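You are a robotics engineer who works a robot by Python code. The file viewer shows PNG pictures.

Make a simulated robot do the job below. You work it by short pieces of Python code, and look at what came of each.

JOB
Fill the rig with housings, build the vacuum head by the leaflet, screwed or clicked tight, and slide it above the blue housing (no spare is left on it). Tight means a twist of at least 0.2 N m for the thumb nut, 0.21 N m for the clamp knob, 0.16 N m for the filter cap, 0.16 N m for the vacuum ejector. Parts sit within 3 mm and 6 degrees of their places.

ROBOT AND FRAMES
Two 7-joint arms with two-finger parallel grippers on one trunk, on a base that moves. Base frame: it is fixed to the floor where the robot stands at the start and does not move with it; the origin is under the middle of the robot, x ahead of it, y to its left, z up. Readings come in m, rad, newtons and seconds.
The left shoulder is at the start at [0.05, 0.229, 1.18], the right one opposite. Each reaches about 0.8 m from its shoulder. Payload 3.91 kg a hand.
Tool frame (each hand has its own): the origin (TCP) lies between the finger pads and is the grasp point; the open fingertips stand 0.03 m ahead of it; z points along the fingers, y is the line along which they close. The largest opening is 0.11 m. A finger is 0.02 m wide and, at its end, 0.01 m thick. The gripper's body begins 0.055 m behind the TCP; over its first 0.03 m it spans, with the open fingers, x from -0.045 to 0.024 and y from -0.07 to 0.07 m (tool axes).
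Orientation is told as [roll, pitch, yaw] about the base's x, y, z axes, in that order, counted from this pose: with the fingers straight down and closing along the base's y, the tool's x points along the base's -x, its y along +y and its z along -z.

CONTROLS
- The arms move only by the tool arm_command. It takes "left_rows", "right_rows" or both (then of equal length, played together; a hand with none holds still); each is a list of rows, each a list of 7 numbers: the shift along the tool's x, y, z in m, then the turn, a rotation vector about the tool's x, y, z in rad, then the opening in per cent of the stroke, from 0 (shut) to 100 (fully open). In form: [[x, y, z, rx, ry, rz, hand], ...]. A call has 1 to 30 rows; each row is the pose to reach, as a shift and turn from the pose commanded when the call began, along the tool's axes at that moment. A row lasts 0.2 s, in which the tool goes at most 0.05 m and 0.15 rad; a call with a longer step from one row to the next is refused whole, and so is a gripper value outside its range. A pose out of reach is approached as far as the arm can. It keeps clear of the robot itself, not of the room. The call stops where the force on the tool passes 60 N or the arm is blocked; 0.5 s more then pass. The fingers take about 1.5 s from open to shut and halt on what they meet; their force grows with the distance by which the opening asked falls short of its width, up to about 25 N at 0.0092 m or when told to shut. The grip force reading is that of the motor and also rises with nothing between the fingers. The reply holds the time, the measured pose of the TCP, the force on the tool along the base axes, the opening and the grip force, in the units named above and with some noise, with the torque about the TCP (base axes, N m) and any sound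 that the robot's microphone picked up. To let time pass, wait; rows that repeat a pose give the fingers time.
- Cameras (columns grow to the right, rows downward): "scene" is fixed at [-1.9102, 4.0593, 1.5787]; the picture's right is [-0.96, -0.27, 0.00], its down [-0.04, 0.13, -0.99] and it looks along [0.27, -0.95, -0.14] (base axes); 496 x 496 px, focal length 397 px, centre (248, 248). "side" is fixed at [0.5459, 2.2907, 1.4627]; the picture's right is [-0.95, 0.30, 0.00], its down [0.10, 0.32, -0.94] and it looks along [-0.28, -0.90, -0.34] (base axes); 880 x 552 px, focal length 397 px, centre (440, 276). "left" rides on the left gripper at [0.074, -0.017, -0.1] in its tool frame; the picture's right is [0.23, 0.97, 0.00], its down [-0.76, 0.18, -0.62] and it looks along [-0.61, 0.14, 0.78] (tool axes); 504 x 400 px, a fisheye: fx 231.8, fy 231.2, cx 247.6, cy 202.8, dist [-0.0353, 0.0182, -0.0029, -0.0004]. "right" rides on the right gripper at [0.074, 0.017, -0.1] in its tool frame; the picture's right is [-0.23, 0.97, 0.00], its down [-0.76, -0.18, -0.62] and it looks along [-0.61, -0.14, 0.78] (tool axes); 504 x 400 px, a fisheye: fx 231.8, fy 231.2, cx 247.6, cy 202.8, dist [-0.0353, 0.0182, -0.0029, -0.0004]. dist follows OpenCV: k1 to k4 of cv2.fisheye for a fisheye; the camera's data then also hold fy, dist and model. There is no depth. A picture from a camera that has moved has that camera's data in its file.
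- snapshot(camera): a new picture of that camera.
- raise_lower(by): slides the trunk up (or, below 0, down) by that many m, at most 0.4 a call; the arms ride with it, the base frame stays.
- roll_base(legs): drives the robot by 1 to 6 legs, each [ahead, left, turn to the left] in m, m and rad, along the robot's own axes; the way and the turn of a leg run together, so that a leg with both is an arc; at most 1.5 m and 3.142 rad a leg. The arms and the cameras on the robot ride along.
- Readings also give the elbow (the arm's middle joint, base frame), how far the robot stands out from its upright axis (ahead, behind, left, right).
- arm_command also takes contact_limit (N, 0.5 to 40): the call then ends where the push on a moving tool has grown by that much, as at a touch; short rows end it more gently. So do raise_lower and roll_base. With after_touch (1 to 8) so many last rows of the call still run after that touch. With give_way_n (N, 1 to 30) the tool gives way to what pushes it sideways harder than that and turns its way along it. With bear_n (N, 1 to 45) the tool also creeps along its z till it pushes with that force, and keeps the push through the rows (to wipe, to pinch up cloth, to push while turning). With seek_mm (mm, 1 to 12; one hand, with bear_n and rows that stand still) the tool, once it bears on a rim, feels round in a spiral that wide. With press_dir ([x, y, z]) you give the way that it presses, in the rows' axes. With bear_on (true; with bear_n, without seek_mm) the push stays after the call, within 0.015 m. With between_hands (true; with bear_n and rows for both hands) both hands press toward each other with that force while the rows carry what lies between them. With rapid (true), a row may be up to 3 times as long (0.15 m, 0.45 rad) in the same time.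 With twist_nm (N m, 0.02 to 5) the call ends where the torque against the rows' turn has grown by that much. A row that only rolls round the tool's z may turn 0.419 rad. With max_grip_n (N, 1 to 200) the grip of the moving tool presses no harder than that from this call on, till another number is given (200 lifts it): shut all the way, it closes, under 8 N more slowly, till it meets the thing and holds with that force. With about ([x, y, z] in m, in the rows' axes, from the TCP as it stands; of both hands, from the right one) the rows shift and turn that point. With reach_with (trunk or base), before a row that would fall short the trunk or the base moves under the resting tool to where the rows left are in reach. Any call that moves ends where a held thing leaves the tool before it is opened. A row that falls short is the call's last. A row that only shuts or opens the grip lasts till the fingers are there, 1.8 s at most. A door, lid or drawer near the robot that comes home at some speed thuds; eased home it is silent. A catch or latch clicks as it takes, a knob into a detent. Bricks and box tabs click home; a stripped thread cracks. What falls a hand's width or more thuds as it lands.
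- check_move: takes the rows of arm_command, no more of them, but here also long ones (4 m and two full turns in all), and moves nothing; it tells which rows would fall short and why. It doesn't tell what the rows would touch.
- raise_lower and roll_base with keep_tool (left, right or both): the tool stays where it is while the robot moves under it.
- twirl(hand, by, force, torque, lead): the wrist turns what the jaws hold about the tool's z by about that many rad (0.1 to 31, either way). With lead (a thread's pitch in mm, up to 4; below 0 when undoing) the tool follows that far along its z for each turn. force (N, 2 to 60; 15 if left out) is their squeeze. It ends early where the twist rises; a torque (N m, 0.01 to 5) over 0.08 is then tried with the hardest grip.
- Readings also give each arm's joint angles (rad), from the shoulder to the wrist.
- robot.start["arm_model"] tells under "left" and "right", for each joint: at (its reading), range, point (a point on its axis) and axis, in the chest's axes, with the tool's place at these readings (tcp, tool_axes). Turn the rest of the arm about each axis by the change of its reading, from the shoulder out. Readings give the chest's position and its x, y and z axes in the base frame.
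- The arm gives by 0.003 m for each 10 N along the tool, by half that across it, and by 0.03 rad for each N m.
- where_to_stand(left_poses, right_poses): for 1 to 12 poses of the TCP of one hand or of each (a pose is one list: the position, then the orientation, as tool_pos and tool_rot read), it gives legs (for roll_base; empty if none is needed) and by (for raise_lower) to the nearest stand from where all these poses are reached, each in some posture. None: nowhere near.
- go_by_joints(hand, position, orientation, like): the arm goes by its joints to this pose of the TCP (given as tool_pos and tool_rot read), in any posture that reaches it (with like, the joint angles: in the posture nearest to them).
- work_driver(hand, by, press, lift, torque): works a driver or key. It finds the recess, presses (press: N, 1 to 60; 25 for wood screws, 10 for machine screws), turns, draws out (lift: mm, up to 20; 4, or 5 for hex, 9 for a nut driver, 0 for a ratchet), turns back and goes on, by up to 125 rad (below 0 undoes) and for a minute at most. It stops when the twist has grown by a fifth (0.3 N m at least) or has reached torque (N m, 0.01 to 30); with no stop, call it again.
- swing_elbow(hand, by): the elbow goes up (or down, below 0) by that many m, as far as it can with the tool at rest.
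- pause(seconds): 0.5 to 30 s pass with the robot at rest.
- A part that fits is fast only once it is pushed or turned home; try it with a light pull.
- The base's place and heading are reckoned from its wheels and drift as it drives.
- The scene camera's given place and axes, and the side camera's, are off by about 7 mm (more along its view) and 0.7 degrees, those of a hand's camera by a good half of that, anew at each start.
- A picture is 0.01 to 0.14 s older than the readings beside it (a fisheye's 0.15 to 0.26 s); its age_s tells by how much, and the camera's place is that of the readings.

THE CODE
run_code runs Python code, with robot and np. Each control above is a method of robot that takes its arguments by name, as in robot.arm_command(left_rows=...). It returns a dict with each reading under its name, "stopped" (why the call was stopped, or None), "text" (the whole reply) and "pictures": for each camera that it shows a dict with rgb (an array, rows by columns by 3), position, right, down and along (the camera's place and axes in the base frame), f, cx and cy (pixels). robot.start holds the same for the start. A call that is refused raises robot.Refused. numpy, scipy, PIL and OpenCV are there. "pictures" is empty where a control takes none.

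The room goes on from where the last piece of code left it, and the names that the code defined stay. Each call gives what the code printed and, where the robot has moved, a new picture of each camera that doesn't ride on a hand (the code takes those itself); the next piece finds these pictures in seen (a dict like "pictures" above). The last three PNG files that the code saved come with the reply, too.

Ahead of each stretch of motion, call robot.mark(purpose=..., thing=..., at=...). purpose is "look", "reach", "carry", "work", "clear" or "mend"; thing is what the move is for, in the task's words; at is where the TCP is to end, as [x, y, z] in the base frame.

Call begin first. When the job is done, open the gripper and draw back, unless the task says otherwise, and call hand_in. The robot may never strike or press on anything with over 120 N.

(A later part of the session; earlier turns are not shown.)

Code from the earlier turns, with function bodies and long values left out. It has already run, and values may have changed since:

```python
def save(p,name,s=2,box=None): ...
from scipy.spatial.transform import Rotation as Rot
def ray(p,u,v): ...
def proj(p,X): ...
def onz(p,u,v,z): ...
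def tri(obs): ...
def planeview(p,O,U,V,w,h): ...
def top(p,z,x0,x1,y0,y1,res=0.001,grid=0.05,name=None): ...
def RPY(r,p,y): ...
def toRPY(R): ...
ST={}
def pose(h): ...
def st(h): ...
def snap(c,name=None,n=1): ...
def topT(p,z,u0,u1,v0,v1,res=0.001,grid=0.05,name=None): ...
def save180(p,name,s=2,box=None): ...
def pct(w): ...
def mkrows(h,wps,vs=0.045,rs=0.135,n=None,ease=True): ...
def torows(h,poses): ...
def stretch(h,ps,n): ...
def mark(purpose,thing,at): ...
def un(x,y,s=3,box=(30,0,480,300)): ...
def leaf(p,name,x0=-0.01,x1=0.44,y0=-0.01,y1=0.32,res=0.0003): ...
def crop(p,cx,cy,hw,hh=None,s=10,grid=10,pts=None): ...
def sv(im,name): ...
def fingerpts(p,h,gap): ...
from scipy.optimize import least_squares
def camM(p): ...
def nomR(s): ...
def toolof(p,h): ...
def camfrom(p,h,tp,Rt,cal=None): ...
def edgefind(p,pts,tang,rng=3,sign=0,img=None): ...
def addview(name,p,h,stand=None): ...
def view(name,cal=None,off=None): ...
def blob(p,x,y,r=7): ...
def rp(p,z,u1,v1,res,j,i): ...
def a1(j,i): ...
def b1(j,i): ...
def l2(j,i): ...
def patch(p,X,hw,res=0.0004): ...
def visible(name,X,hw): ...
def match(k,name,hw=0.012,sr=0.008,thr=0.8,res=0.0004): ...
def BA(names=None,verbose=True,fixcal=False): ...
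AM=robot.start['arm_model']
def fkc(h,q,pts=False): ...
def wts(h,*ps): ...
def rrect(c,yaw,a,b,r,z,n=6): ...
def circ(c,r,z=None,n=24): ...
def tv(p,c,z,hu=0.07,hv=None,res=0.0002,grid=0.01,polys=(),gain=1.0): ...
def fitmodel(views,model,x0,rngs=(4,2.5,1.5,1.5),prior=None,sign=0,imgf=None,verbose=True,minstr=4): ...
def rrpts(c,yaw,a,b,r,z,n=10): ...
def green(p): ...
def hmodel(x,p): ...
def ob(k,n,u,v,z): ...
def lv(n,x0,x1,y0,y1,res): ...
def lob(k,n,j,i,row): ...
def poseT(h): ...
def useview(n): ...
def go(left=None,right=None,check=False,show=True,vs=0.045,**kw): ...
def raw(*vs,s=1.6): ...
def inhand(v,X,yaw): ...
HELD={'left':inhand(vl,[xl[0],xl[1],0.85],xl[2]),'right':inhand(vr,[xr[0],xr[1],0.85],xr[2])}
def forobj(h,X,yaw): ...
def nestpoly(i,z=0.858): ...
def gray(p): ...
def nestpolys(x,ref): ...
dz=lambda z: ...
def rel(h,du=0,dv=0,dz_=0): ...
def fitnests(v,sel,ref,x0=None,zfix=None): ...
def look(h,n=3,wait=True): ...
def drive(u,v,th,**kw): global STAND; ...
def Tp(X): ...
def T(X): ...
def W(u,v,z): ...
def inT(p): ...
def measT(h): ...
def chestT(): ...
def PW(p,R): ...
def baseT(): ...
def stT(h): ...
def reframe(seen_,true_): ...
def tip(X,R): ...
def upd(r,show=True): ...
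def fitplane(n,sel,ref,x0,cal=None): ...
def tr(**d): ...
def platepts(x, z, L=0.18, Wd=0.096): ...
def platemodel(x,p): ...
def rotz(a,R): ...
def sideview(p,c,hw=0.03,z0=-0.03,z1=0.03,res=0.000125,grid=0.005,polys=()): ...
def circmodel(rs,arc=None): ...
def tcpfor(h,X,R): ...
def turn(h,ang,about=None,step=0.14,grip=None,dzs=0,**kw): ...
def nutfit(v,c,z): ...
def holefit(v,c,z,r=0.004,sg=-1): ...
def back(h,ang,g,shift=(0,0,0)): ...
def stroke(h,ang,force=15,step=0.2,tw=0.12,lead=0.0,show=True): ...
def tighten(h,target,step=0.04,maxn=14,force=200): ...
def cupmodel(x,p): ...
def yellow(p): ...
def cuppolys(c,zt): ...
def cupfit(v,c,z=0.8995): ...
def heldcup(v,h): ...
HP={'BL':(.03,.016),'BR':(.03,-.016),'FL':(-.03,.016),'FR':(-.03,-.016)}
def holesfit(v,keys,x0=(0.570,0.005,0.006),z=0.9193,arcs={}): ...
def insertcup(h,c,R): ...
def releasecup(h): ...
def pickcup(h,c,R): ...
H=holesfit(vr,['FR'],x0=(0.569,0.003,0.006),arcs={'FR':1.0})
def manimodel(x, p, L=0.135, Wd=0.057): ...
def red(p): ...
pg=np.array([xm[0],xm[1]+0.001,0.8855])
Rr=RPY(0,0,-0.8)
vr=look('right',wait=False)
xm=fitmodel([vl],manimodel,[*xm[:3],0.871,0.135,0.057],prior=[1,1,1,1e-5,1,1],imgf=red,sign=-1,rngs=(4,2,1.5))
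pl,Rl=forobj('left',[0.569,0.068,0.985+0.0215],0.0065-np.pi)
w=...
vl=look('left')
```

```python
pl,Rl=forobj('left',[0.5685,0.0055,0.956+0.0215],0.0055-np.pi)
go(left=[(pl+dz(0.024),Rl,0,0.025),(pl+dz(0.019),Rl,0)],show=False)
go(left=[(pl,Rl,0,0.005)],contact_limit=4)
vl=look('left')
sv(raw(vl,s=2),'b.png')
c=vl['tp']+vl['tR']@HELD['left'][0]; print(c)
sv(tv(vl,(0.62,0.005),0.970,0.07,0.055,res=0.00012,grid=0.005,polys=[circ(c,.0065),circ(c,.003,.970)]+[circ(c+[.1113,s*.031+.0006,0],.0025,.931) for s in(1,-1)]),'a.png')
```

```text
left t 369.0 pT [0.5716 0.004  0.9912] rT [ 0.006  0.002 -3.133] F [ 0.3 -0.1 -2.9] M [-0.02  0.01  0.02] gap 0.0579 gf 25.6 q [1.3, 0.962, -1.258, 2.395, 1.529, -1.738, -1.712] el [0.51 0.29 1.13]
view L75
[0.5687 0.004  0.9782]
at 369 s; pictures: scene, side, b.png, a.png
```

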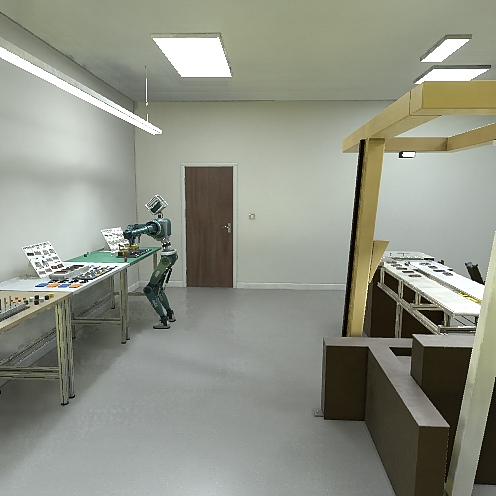

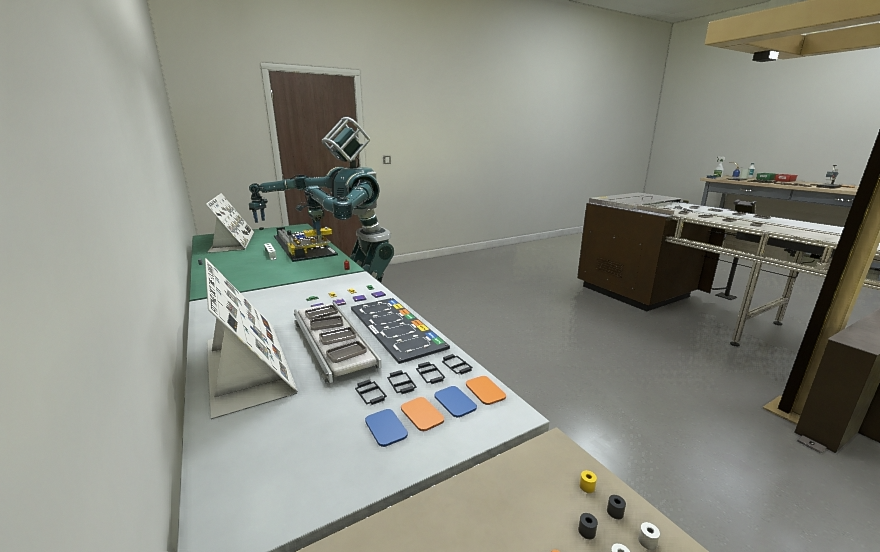

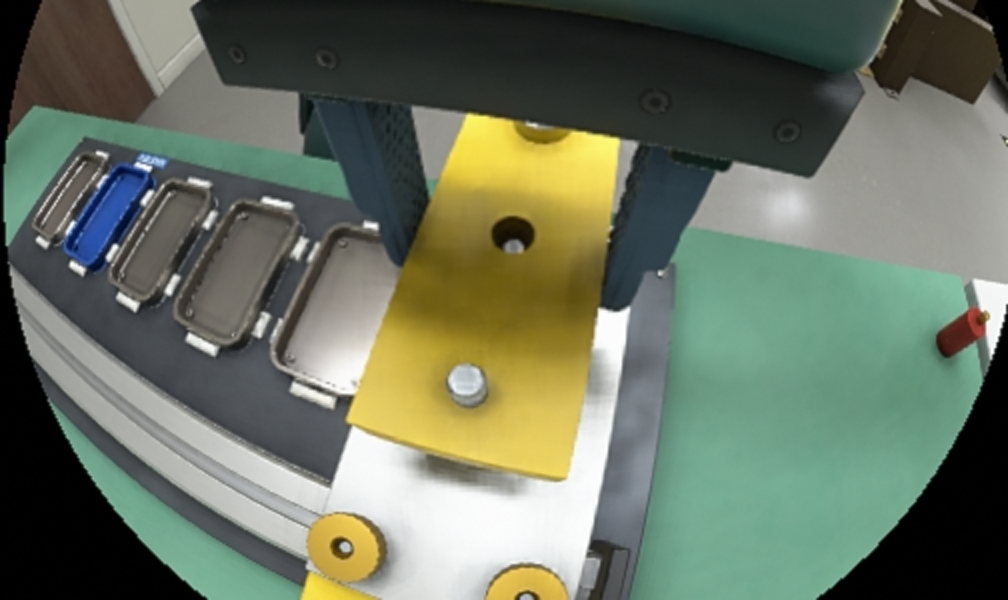

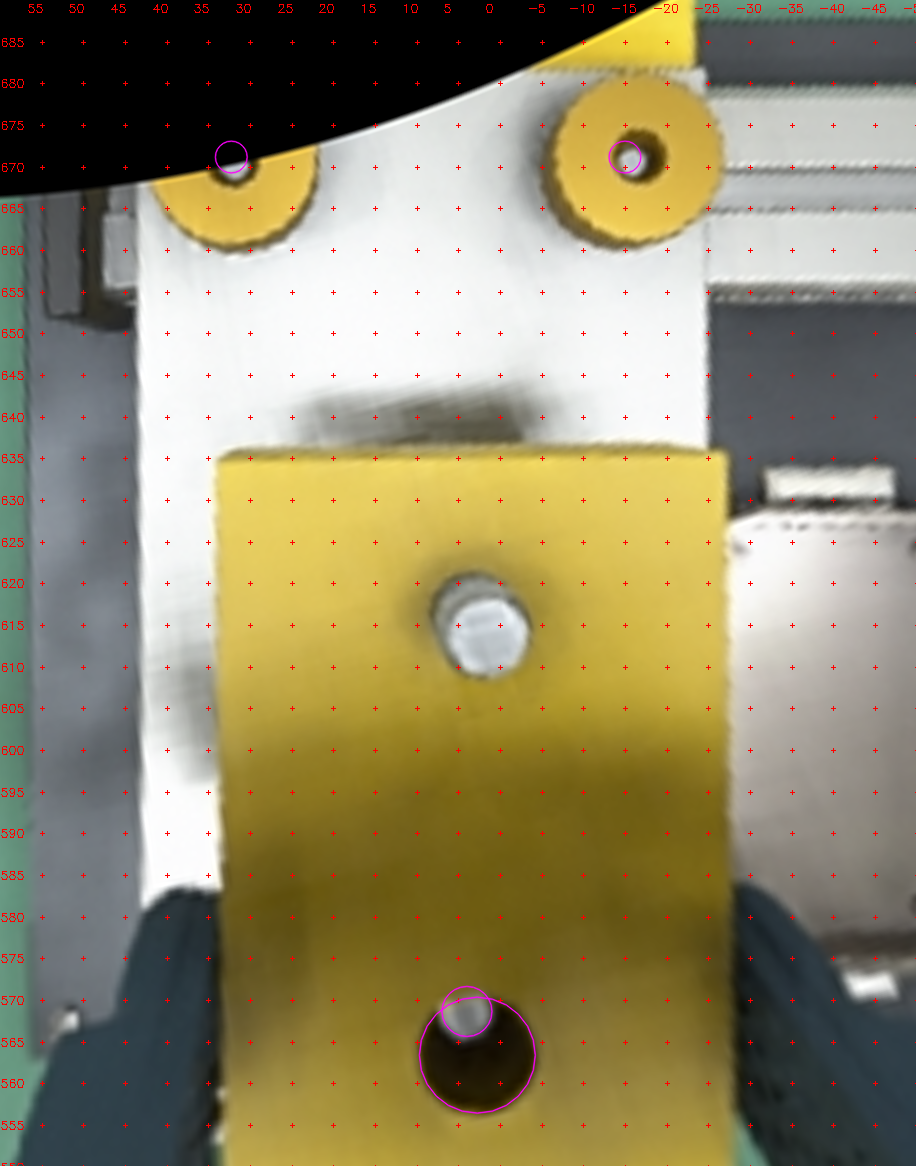

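```python
print(vl['tp'])
go(left=[(rel('left',0,0,-0.003),rotz(-0.004,poseT('left')[1]),0),(rel('left',0,0,-0.03),None,0,0.003)],contact_limit=7)
vl=look('left',wait=False); c=vl['tp']+vl['tR']@HELD['left'][0]; print(c)
sv(raw(vl,s=2),'b.png')
S2=inT(snap('side',None,6)); sv(crop(S2,310,238,30,22,s=16,grid=0),'a.png')
```

```text
[0.5707 0.004  0.9932]
STOPPED: stopped in row 10 (left hand): the force on the tool changed by as much as was asked; the commanded pose now lies on the row's line, as far along as the tool got
left t 372.0 pT [0.572  0.0048 0.9688] rT [ 0.005  0.002 -3.138] F [ 0.   0.  -2.3] M [0.   0.01 0.  ] gap 0.0579 gf 25.2 q [1.246, 0.967, -1.297, 2.395, 1.449, -1.703, -1.731] el [0.5  0.29 1.12]
view L76
[0.5685 0.0047 0.9544]
at 372 s; pictures: scene, side, b.png, a.png
```

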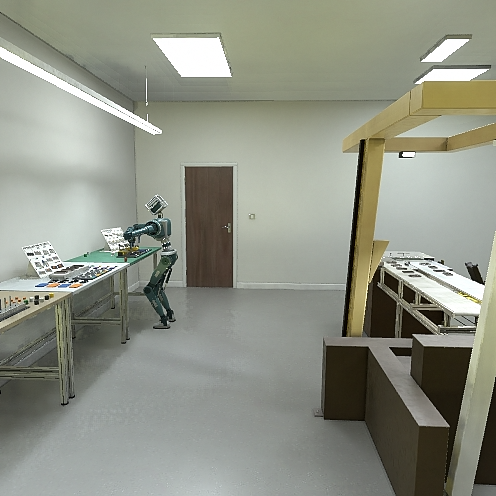

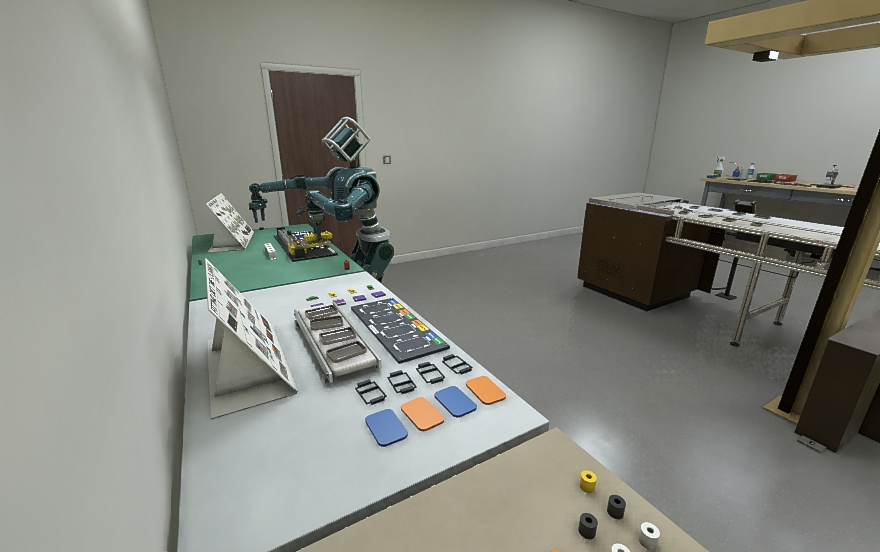

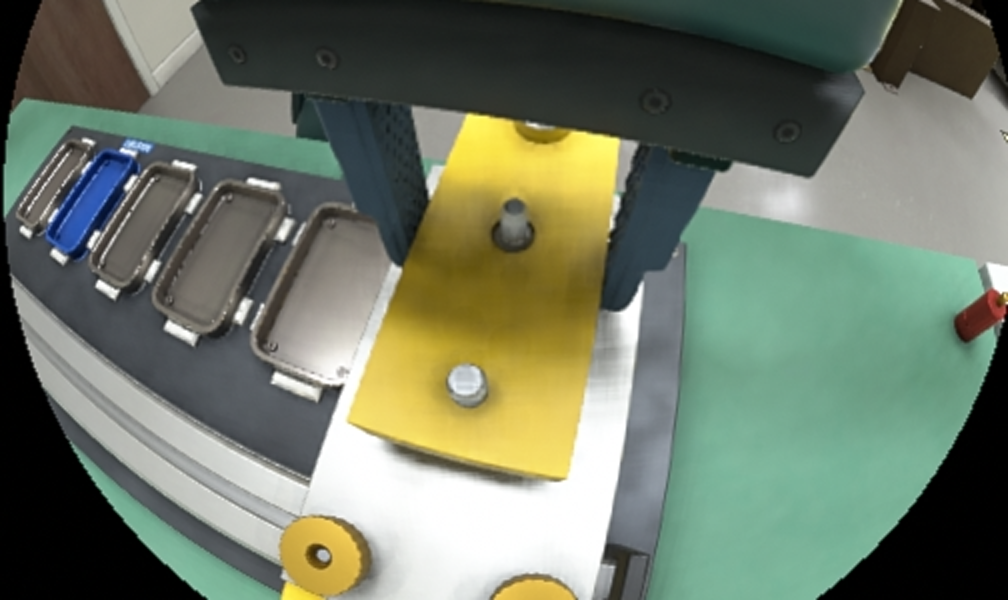

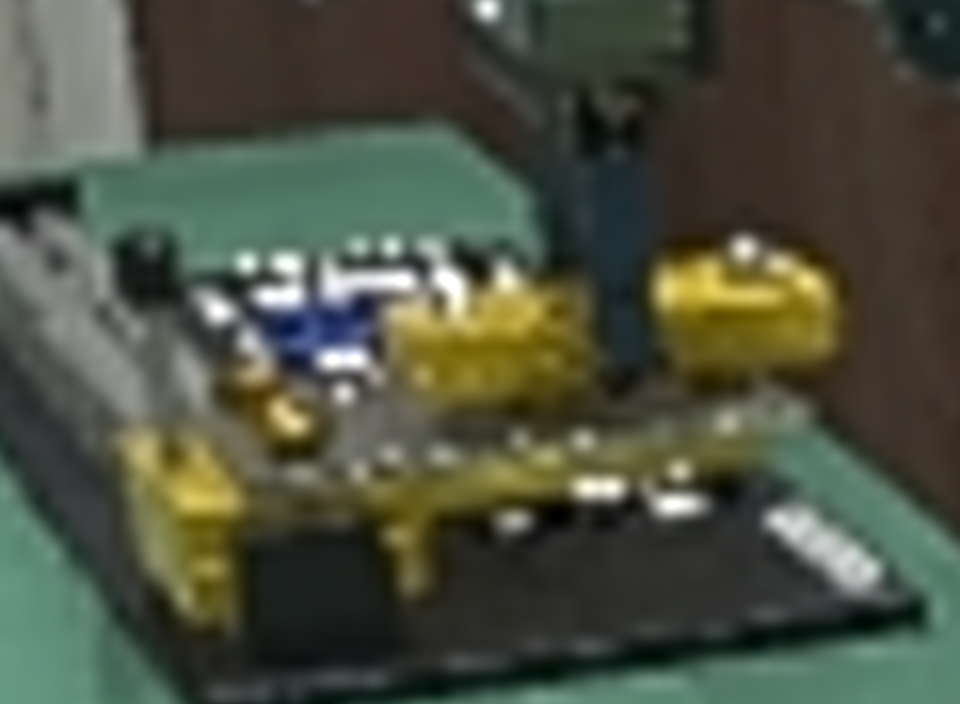

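```python
import inspect
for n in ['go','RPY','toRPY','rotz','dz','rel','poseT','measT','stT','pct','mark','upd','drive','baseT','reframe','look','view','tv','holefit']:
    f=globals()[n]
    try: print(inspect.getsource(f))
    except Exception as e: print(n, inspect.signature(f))
L=look('left',wait=False); Rv=look('right',wait=False)
print(L['name'],Rv['name'])
sv(raw(L,Rv),'a.png')
stT('left'); stT('right'); print(baseT())
```

```text
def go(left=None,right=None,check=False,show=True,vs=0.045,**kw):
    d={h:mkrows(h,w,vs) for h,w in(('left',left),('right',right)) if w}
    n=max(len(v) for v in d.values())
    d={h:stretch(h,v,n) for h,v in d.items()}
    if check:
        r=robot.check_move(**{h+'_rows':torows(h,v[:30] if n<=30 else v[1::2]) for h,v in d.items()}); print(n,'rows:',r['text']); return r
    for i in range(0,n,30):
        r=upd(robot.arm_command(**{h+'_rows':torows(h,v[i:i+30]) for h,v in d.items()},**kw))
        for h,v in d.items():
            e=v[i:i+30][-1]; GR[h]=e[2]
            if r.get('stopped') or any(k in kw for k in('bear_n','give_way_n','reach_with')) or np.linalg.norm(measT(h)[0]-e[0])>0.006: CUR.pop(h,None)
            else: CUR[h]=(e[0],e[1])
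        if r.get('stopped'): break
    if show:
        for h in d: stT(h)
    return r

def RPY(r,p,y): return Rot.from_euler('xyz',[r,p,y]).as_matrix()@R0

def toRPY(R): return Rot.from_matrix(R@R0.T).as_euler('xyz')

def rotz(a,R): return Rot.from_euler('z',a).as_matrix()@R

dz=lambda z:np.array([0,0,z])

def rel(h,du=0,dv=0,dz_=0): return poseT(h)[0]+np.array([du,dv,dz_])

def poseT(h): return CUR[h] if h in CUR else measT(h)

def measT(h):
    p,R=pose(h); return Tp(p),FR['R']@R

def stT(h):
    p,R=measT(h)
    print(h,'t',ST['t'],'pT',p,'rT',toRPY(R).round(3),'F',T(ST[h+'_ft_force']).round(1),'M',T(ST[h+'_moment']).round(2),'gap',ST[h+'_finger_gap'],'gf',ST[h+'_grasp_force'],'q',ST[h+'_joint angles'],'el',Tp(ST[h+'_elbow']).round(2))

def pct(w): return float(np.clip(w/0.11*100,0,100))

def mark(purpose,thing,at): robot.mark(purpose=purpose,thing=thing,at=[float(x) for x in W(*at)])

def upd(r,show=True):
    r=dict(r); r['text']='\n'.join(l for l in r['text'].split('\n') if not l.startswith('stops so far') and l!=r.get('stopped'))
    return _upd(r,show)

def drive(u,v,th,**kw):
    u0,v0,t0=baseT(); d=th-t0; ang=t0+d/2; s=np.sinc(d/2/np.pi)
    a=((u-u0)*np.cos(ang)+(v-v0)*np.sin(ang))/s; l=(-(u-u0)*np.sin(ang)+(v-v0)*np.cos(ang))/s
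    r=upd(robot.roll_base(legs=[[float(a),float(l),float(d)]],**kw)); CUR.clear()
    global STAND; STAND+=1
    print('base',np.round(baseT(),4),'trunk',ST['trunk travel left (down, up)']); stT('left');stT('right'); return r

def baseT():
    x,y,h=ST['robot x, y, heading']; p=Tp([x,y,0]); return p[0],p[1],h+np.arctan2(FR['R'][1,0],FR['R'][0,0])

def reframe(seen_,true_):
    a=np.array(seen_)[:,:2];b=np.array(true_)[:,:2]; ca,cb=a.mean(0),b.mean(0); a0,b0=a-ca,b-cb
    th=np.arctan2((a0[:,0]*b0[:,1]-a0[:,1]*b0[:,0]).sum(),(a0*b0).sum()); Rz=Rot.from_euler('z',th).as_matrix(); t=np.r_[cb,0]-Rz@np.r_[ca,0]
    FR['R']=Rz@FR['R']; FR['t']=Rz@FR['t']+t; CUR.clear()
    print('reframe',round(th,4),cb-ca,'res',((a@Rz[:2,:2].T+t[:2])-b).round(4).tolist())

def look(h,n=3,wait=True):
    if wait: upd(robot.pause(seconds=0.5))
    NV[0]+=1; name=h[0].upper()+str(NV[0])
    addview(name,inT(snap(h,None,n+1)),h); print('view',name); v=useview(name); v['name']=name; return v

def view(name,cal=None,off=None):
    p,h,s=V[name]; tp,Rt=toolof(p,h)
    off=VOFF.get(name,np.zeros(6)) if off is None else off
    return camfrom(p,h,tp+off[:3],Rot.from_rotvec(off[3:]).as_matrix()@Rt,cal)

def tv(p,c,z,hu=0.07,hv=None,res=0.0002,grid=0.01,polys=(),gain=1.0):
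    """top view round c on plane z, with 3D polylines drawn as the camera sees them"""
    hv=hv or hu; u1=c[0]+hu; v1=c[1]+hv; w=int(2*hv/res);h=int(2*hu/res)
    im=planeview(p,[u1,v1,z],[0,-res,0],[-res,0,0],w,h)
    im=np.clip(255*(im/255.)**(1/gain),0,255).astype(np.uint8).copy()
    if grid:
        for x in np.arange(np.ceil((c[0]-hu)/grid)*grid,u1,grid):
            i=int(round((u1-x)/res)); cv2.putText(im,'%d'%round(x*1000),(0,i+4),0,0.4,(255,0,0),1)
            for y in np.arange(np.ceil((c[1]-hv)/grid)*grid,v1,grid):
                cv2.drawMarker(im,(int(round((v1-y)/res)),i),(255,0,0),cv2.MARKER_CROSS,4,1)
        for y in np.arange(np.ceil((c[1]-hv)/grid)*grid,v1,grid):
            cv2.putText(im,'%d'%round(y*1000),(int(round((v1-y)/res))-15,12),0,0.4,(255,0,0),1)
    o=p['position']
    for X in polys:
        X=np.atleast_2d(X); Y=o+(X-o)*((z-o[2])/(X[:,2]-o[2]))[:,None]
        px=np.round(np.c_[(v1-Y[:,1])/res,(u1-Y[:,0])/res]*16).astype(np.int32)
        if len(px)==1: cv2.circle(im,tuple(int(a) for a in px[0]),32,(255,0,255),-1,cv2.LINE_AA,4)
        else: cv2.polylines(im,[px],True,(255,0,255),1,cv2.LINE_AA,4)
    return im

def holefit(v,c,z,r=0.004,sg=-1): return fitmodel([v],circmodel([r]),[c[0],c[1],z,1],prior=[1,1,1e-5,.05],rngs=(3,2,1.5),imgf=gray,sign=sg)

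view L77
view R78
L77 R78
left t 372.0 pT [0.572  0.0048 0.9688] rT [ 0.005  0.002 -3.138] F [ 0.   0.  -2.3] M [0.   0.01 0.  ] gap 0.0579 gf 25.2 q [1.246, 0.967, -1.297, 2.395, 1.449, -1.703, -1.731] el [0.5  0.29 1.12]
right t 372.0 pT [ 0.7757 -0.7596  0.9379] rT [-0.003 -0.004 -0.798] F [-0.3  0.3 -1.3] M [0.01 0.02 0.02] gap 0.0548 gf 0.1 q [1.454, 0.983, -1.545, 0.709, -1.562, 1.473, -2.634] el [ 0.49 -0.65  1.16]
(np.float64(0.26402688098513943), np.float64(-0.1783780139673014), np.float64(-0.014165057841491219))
at 372 s; pictures: a.png
```

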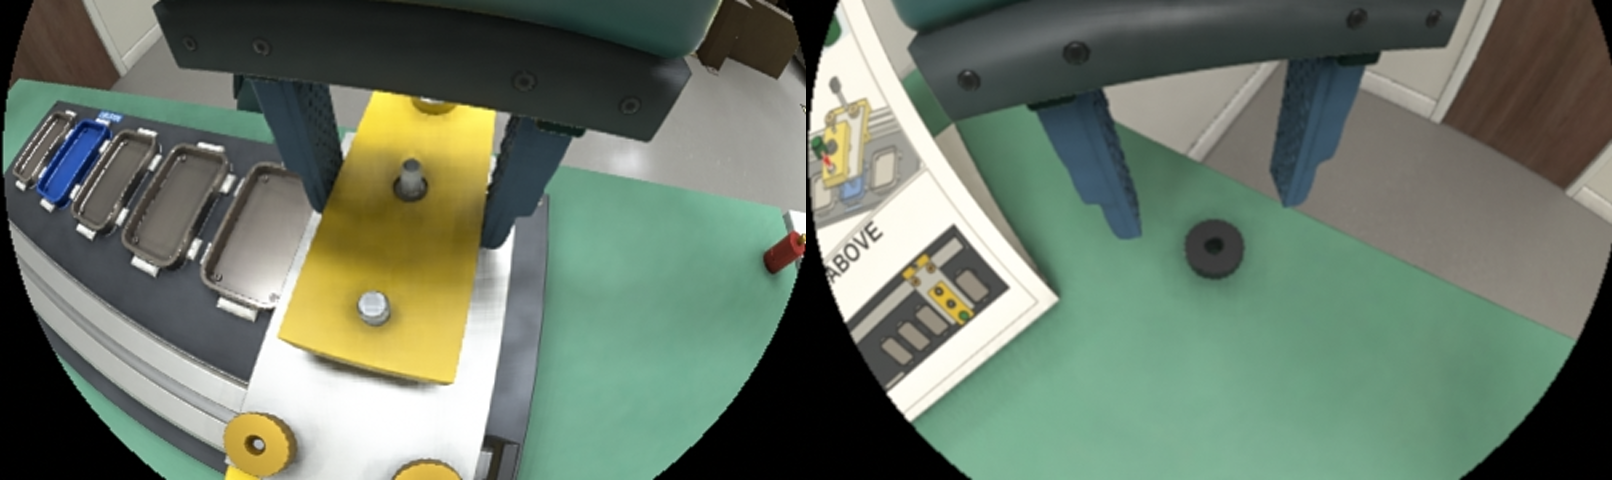

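```python
p,R=poseT('left')
mark('work','manifold',p-dz(0.003))
r=go(left=[(p-dz(0.005),R,0,0.001)],contact_limit=12)
L=look('left',wait=False)
sv(raw(L),'a.png')
```

```text
STOPPED: stopped in row 5 (left hand): the force on the tool changed by as much as was asked; the commanded pose now lies on the row's line, as far along as the tool got
left t 373.8 pT [0.572  0.0048 0.9689] rT [ 0.007  0.002 -3.138] F [-1.   0.1 -2.2] M [ 0.02 -0.01  0.01] gap 0.0579 gf 25.0 q [1.244, 0.967, -1.295, 2.395, 1.449, -1.703, -1.731] el [0.5  0.29 1.12]
view L79
at 374 s; pictures: scene, side, a.png
```

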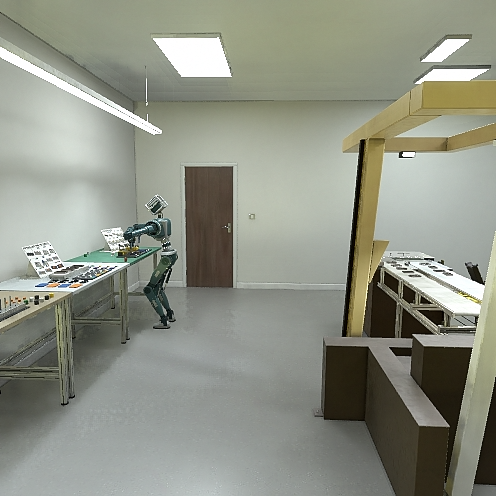

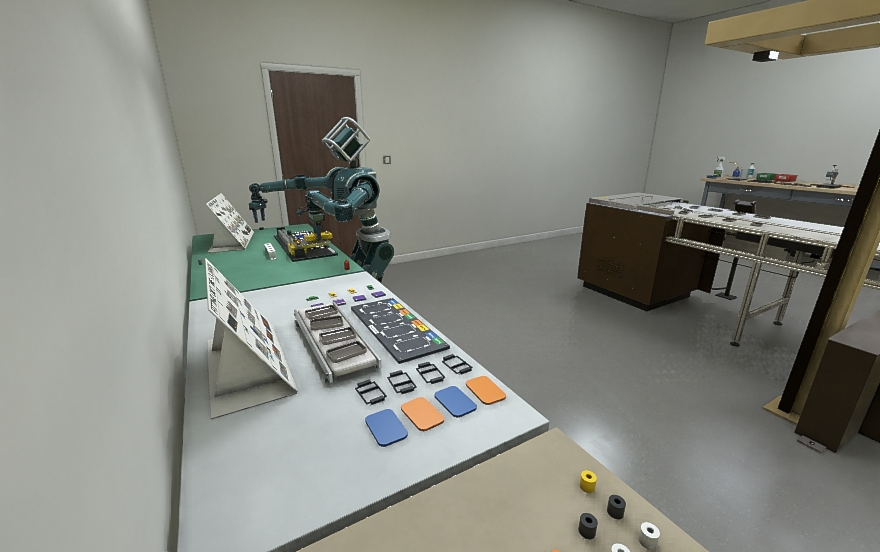

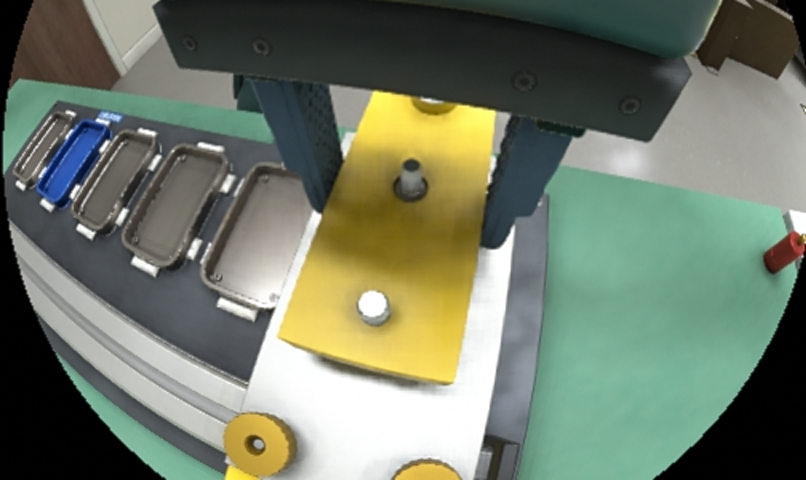

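```python
def ik(h,X,R,base,zc=1.178,q0=None,w=0.002):
    u,v,th=base; Rb=Rot.from_euler('z',th).as_matrix(); Xc=Rb.T@(np.array(X,float)-np.array([u,v,zc])); Rc=Rb.T@R
    rg=np.array(AM[h]['range']); lo,hi=rg[:,0]+0.03,rg[:,1]-0.03
    q0=np.clip(np.array(ST[h+'_joint angles'] if q0 is None else q0,float),lo+1e-3,hi-1e-3)
    def f(q):
        tp,TR,ax,pt=fkc(h,q,True)
        return np.r_[tp-Xc,0.2*Rot.from_matrix(TR@Rc.T).as_rotvec(),w*0.3*(q-q0)[:3],w*3*min(0,pt[3][2]+0.08)]
    s=least_squares(f,q0,bounds=(lo,hi),max_nfev=60)
    tp,TR,ax,pt=fkc(h,s.x,True)
    return s.x.round(2),round(float(np.linalg.norm(s.fun[:6])),4),(Rb@pt[3]+np.array([u,v,zc])).round(2)
qR=np.array(AM['right']['at']); qL=np.array([1.24,0.97,-1.3,2.0,1.45,-1.7,0])
def q7guess(h,yawrel): return (1.3+yawrel) if h=='left' else (-1.3-yawrel)
def tst(name,h,X,pitch,yaw,base,zc=1.178):
    q=(qL if h=='left' else qR).copy(); q[6]=np.clip(q7guess(h,yaw-base[2]),-2.9,2.9)
    print(name,h,*ik(h,X,RPY(0,pitch,yaw),base,zc,q))
for base in [(0.25,-0.10,0.88),(0.25,-0.13,0.88),(0.25,-0.13,1.1),(0.25,-0.18,1.1)]:
    print(base)
    for t in(-0.3,-0.45):
        tst('filter %.2f'%t,'right',(1.085,-0.045,0.89),t,0.25,base)
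        tst('cap %.2f'%t,'right',(1.08,0.075,0.895),t,0.4,base)
        tst('sil %.2f'%t,'right',(1.12,-0.09,0.895),t,0.2,base)
    tst('ring tilt','right',(0.519,0.005,1.0),-0.4,1.0,base)
    tst('ring tilt','right',(0.519,0.005,1.0),-0.4,0.3,base)
    tst('ring','right',(0.519,0.005,1.0),0,0.3,base)
    tst('stud','right',(0.617,0.005,1.0),0,0.3,base)
    tst('stud tilt','right',(0.617,0.005,1.04),-0.4,0.3,base)
    tst('ring','left',(0.519,0.005,1.0),0,0.3,base)
    tst('stud','left',(0.617,0.005,1.0),0,0.3,base)
    tst('handle','right',(0.712,-0.346,1.0),0,0,base)
```

```text
(0.25, -0.1, 0.88)
filter -0.30 right [ 1.29  0.86 -1.35  0.5  -1.75  1.12 -2.85] 0.0 [ 0.76 -0.19  1.12]
cap -0.30 right [ 1.38  0.54 -1.57  0.21 -1.57  1.04 -2.97] 0.0185 [ 0.74 -0.09  1.13]
sil -0.30 right [ 1.34  0.84 -1.51  0.31 -1.57  1.06 -2.97] 0.012 [ 0.76 -0.18  1.13]
filter -0.45 right [ 1.26  1.01 -1.44  0.81 -1.82  0.96 -2.63] 0.0 [ 0.76 -0.23  1.12]
cap -0.45 right [ 1.33  0.55 -1.29  0.23 -1.85  0.96 -2.96] 0.0 [ 0.74 -0.09  1.12]
sil -0.45 right [ 1.26  0.94 -1.37  0.52 -1.74  0.95 -2.85] 0.0 [ 0.76 -0.21  1.12]
ring tilt right [ 1.96  0.59 -1.89  2.48 -1.64  1.39 -1.38] 0.0616 [ 0.74 -0.11  1.28]
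ring tilt right [ 1.8   0.44 -1.76  2.48 -1.61  1.73 -0.51] 0.0322 [ 0.73 -0.06  1.24]
ring right [ 1.74  0.78 -1.68  2.48 -1.46  1.49 -0.88] 0.0102 [ 0.76 -0.16  1.22]
stud right [ 1.48  1.1  -1.42  2.38 -1.55  1.65 -1.29] 0.0 [ 0.76 -0.26  1.17]
stud tilt right [ 1.9   0.94 -1.72  2.48 -1.65  1.71 -1.04] 0.0161 [ 0.76 -0.21  1.24]
ring left [ 1.37 -0.23 -1.41  1.75  1.41 -1.81  1.37] 0.0 [0.36 0.25 1.12]
stud left [ 1.62 -0.37 -1.57  1.32  1.61 -1.53  1.11] 0.0099 [0.39 0.22 1.19]
handle right [ 1.68  2.49 -1.55  2.29 -1.58  1.69 -2.46] 0.0 [ 0.47 -0.52  1.15]
(0.25, -0.13, 0.88)
filter -0.30 right [ 1.31  0.72 -1.31  0.31 -1.79  1.12 -2.91] 0.0 [ 0.76 -0.17  1.12]
cap -0.30 right [ 1.38  0.47 -1.56  0.15 -1.58  1.01 -2.97] 0.028 [ 0.73 -0.1   1.13]
sil -0.30 right [ 1.35  0.76 -1.52  0.23 -1.57  1.05 -2.97] 0.0149 [ 0.76 -0.18  1.13]
filter -0.45 right [ 1.27  0.91 -1.41  0.72 -1.85  0.98 -2.63] 0.0 [ 0.76 -0.23  1.12]
cap -0.45 right [ 1.35  0.46 -1.29  0.13 -1.85  0.92 -2.97] 0.0096 [ 0.73 -0.1   1.12]
sil -0.45 right [ 1.28  0.84 -1.34  0.4  -1.78  0.96 -2.86] 0.0 [ 0.76 -0.21  1.12]
ring tilt right [ 1.88  0.59 -1.82  2.48 -1.74  1.44 -1.35] 0.0399 [ 0.74 -0.14  1.25]
ring tilt right [ 1.61  0.46 -1.61  2.48 -1.75  1.88 -0.56] 0.0105 [ 0.73 -0.09  1.19]
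ring right [ 1.49  0.73 -1.44  2.43 -1.55  1.67 -0.86] 0.0 [ 0.76 -0.17  1.16]
stud right [ 1.47  0.99 -1.42  2.28 -1.56  1.66 -1.27] 0.0 [ 0.77 -0.25  1.16]
stud tilt right [ 1.53  0.87 -1.37  2.47 -1.8   1.92 -1.05] 0.0 [ 0.77 -0.22  1.17]
ring left [ 1.37 -0.15 -1.39  1.77  1.42 -1.81  1.31] 0.0 [0.35 0.24 1.12]
stud left [ 1.44 -0.36 -1.4   1.27  1.38 -1.74  1.03] 0.0 [0.38 0.19 1.14]
handle right [ 1.65  2.42 -1.55  2.34 -1.56  1.66 -2.34] 0.0 [ 0.49 -0.55  1.16]
(0.25, -0.13, 1.1)
filter -0.30 right [ 1.25  1.23 -1.5   0.79 -1.61  1.06 -2.71] 0.0 [ 0.78 -0.22  1.14]
cap -0.30 right [ 1.34  0.81 -1.48  0.27 -1.59  1.1  -2.97] 0.0008 [ 0.77 -0.09  1.13]
sil -0.30 right [ 1.22  1.15 -1.41  0.45 -1.55  1.08 -2.94] 0.0 [ 0.78 -0.19  1.13]
filter -0.45 right [ 1.25  1.33 -1.57  1.   -1.73  0.88 -2.51] 0.0 [ 0.78 -0.25  1.15]
cap -0.45 right [ 1.26  1.01 -1.42  0.7  -1.79  0.96 -2.68] 0.0 [ 0.78 -0.15  1.13]
sil -0.45 right [ 1.23  1.31 -1.54  0.78 -1.61  0.88 -2.7 ] 0.0 [ 0.78 -0.24  1.15]
ring tilt right [ 2.    0.68 -1.94  2.48 -1.57  1.44 -1.26] 0.0755 [ 0.74 -0.06  1.28]
ring tilt right [ 1.88  0.53 -1.86  2.48 -1.52  1.69 -0.4 ] 0.0438 [ 0.72 -0.02  1.26]
ring right [ 1.92  0.92 -1.88  2.48 -1.37  1.42 -0.83] 0.0262 [ 0.77 -0.12  1.24]
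stud right [ 1.49  1.35 -1.43  2.47 -1.53  1.62 -1.22] 0.0 [ 0.78 -0.25  1.17]
stud tilt right [ 2.08  1.09 -1.9   2.48 -1.56  1.72 -0.99] 0.0331 [ 0.78 -0.18  1.25]
ring left [ 1.38 -0.36 -1.42  1.61  1.4  -1.79  1.14] 0.0 [0.31 0.21 1.13]
stud left [ 1.61 -0.37 -1.57  1.39  1.6  -1.4   0.96] 0.0478 [0.31 0.21 1.19]
handle right [ 1.8   2.54 -1.53  2.21 -1.61  1.98 -2.37] 0.0513 [ 0.54 -0.49  1.12]
(0.25, -0.18, 1.1)
filter -0.30 right [ 1.25  1.08 -1.42  0.63 -1.68  1.1  -2.71] 0.0 [ 0.78 -0.22  1.13]
cap -0.30 right [ 1.35  0.67 -1.33  0.13 -1.75  1.06 -2.97] 0.0162 [ 0.75 -0.1   1.13]
sil -0.30 right [ 1.29  0.97 -1.42  0.23 -1.58  1.1  -2.97] 0.0017 [ 0.78 -0.18  1.13]
filter -0.45 right [ 1.24  1.2  -1.5   0.89 -1.79  0.93 -2.49] 0.0 [ 0.78 -0.26  1.14]
cap -0.45 right [ 1.3   0.76 -1.31  0.33 -1.83  0.97 -2.83] 0.0 [ 0.76 -0.12  1.12]
sil -0.45 right [ 1.23  1.18 -1.47  0.68 -1.69  0.93 -2.67] 0.0 [ 0.78 -0.25  1.13]
ring tilt right [ 1.89  0.7  -1.85  2.48 -1.74  1.49 -1.25] 0.0392 [ 0.75 -0.11  1.25]
ring tilt right [ 1.61  0.6  -1.62  2.48 -1.73  1.9  -0.48] 0.0079 [ 0.74 -0.07  1.19]
ring right [ 1.48  0.88 -1.43  2.44 -1.55  1.66 -0.78] 0.0 [ 0.77 -0.15  1.16]
stud right [ 1.47  1.17 -1.42  2.31 -1.55  1.64 -1.2 ] 0.0 [ 0.79 -0.24  1.17]
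stud tilt right [ 1.53  1.02 -1.36  2.48 -1.77  1.94 -0.96] 0.0 [ 0.78 -0.2   1.17]
ring left [ 1.38 -0.25 -1.39  1.61  1.39 -1.8   1.02] 0.0 [0.29 0.18 1.13]
stud left [ 1.61 -0.37 -1.57  1.27  1.6  -1.47  0.84] 0.0293 [0.31 0.16 1.19]
handle right [ 1.89  2.54 -1.56  2.35 -1.62  1.98 -2.23] 0.0257 [ 0.54 -0.53  1.1 ]
at 374 s; pictures: none, as the robot has not moved
```

```python
s=inT(snap('scene',None,3)); d=inT(snap('side',None,3))
sv(crop(s,140,270,70,80,s=6,grid=0),'a.png')
pts=np.array([(1.085,-0.045,0.85),(1.08,0.075,0.85),(1.12,-0.09,0.85),(0.52,0.325,0.85)])
sv(crop(d,275,250,100,50,s=7,grid=0,pts=proj(d,pts)),'b.png')
```

```text
at 374 s; pictures: a.png, b.png
```

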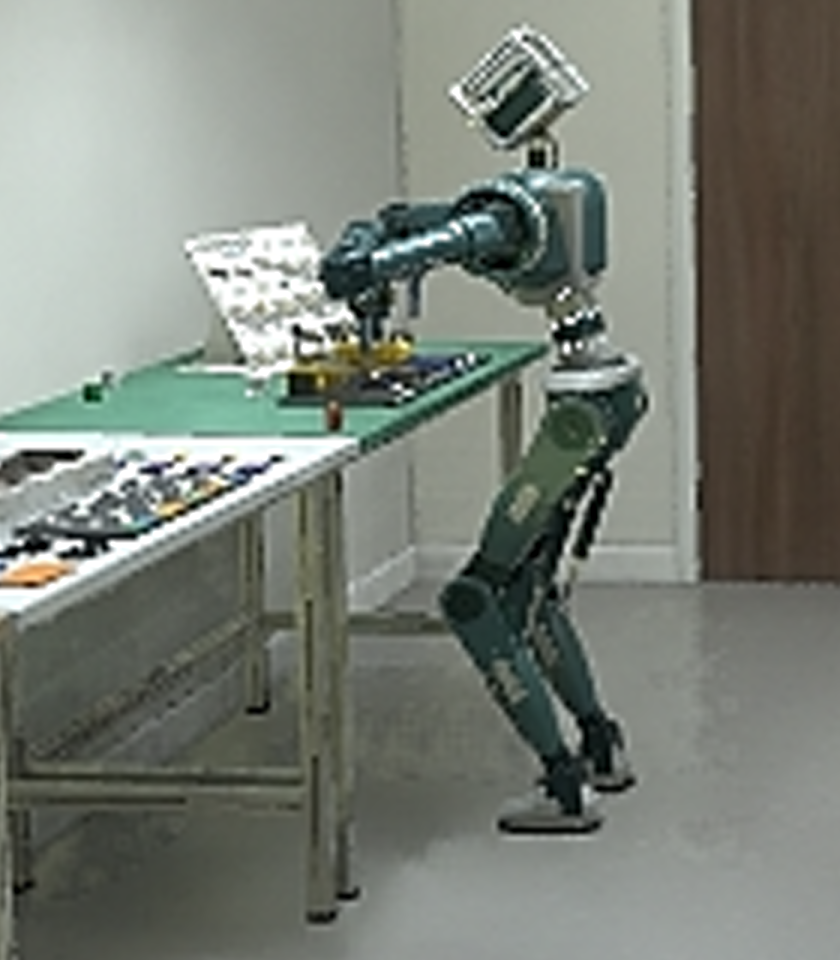

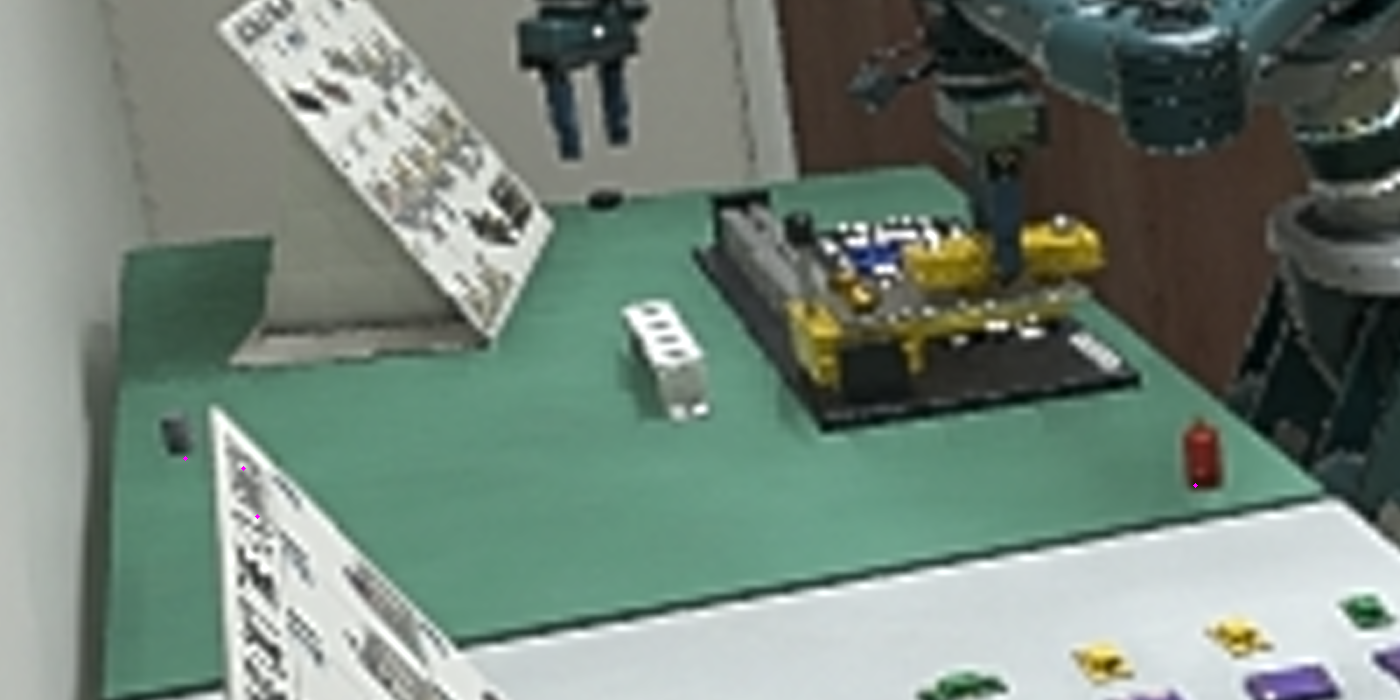

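```python
p,R=poseT('left')
mark('clear','manifold',(0.572,0.005,1.02))
go(left=[(p,R,66)],show=False)
wl=[(np.array([0.572,0.005,1.005]),R,66,0.02),(np.array([0.568,0.03,1.025]),RPY(0,0,-3.0),66),(np.array([0.535,0.25,1.02]),RPY(0,0,-1.9),55),(np.array([0.515,0.33,0.975]),RPY(0,0,-1.3),50)]
go(left=wl,check=True)
mark('reach','vacuum ejector',wl[-1][0])
go(left=wl)
L=look('left')
sv(raw(L),'a.png'); sv(tv(L,(0.52,0.325),0.85,0.06,res=0.0002),'b.png')
```

```text
18 rows: every row is in reach
left t 378.5 pT [0.5141 0.3285 0.9754] rT [-0.004  0.001 -1.295] F [ 0.1 -0.3 -0.1] M [-0.   -0.01  0.  ] gap 0.0555 gf 0.0 q [1.197, 1.991, -1.365, 2.093, 1.634, -1.382, -1.171] el [0.22 0.35 1.22]
view L80
at 379 s; pictures: scene, side, a.png, b.png
```

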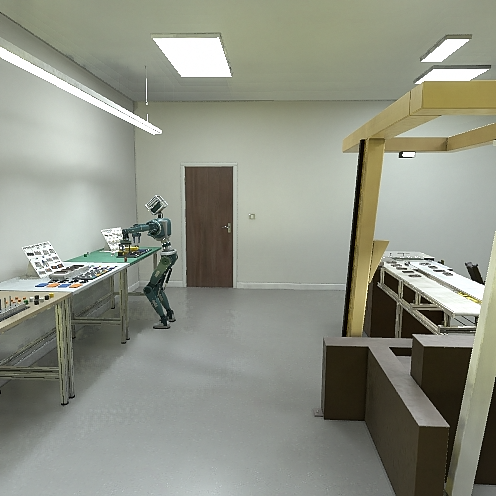

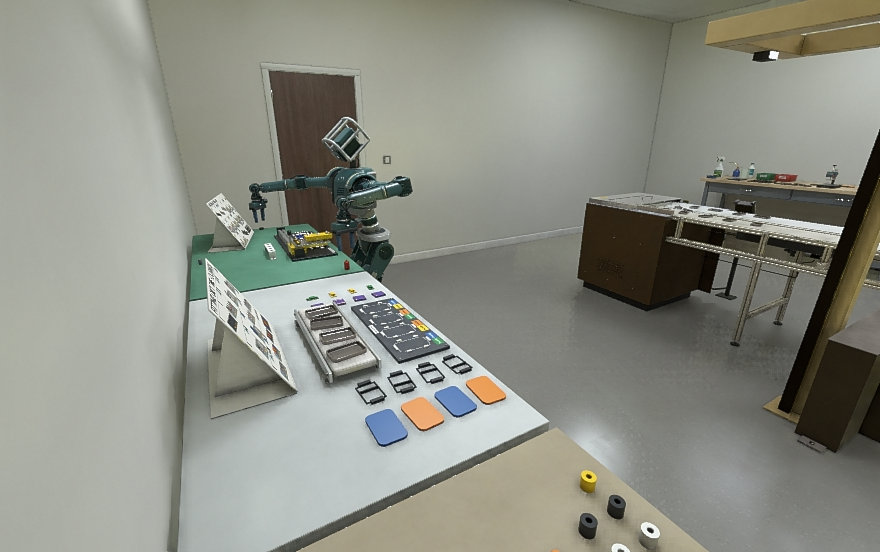

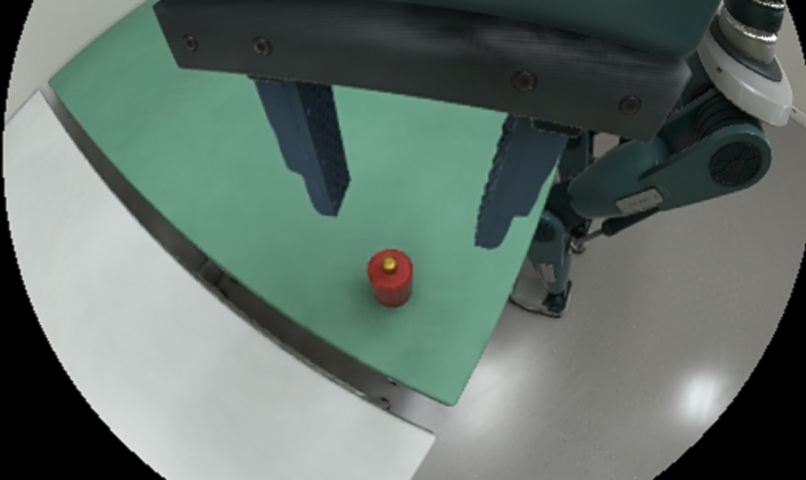

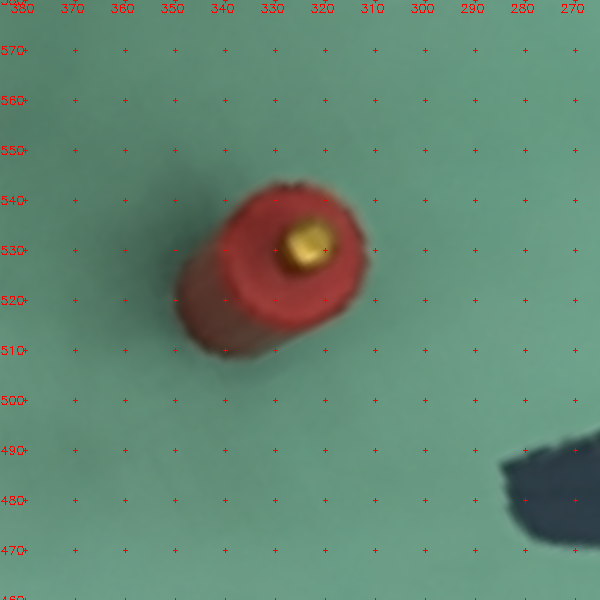

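```python
def cylmodel(z0):
    # x: u,v,r,ztop ; top circle whole, bottom circle near arc
    def model(x,p):
        t=np.linspace(0,2*np.pi,40,endpoint=False)
        d=p['position'][:2]-np.array(x[:2]); t2=np.arctan2(d[1],d[0])+np.linspace(-1.3,1.3,24)
        t1=np.arctan2(d[1],d[0])+np.pi+np.linspace(-1.7,1.7,30)
        P=np.vstack([np.c_[x[0]+x[2]*np.cos(t1),x[1]+x[2]*np.sin(t1),0*t1+x[3]],np.c_[x[0]+x[2]*np.cos(t2),x[1]+x[2]*np.sin(t2),0*t2+z0]])
        tt=np.r_[t1,t2]
        return P,np.c_[-np.sin(tt),np.cos(tt),0*tt]
    return model
EJ=fitmodel([L],cylmodel(0.8495),[0.520,0.338,0.0115,0.89],imgf=green)
Lej=L
sv(tv(L,(0.52,0.335),0.85,0.03,res=0.0001,polys=[circ(EJ,EJ[2],0.8495),circ(EJ,EJ[2],EJ[3]),circ(EJ,0.0035,EJ[3]),circ(EJ,0.0035,EJ[3]+0.008)]),'b.png')
Rv=look('right',wait=False)
KN=fitmodel([Rv],cylmodel(0.8495),[0.773,-0.7607,0.015,0.863],imgf=gray)
sv(tv(Rv,(0.773,-0.76),0.864,0.03,res=0.0001,gain=1.8,polys=[circ(KN,KN[2],0.8495),circ(KN,KN[2],KN[3])]),'a.png')
```

```text
fit [0.521  0.3373 0.0121 0.8851] med res 0.11 54
view R81
fit [ 0.7741 -0.7625  0.0152  0.86  ] med res 0.12 54
at 379 s; pictures: b.png, a.png
```

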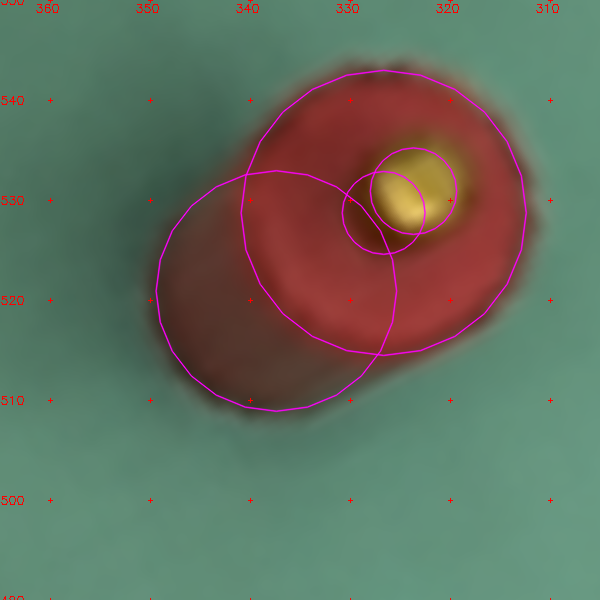

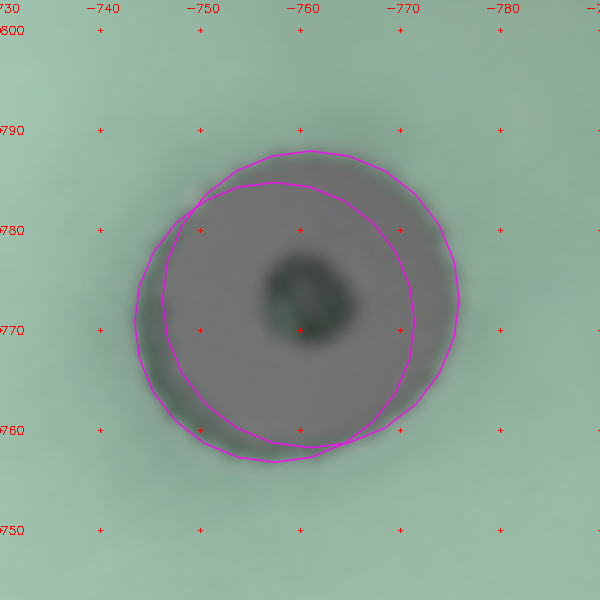

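```python
Rk=RPY(0,0,-0.8); X=np.array([0.7738,-0.762,0.8822])
mark('reach','clamp knob',X)
go(right=[(X+dz(0.012),Rk,42,0.025),(X,Rk,40,0.007)])
go(right=[(None,None,0)],max_grip_n=25)
Rv=look('right')
sv(raw(Rv),'a.png'); Rkn=Rv
sv(tv(Rv,(0.773,-0.76),0.862,0.03,res=0.0001,gain=1.8),'b.png')
```

```text
right t 380.4 pT [ 0.7756 -0.7601  0.8799] rT [-0.003 -0.002 -0.798] F [-0.5  0.4  0.1] M [-0.   -0.02  0.01] gap 0.0443 gf 0.1 q [1.333, 0.925, -1.534, 0.6, -1.527, 1.367, -2.69] el [ 0.5  -0.64  1.13]
right t 381.2 pT [ 0.7757 -0.7602  0.88  ] rT [-0.003 -0.002 -0.798] F [ 0.1 -0.3 -0.5] M [-0.02  0.    0.  ] gap 0.0279 gf 25.1 q [1.333, 0.925, -1.534, 0.6, -1.527, 1.367, -2.69] el [ 0.5  -0.64  1.13]
view R82
at 382 s; pictures: scene, side, a.png, b.png
```

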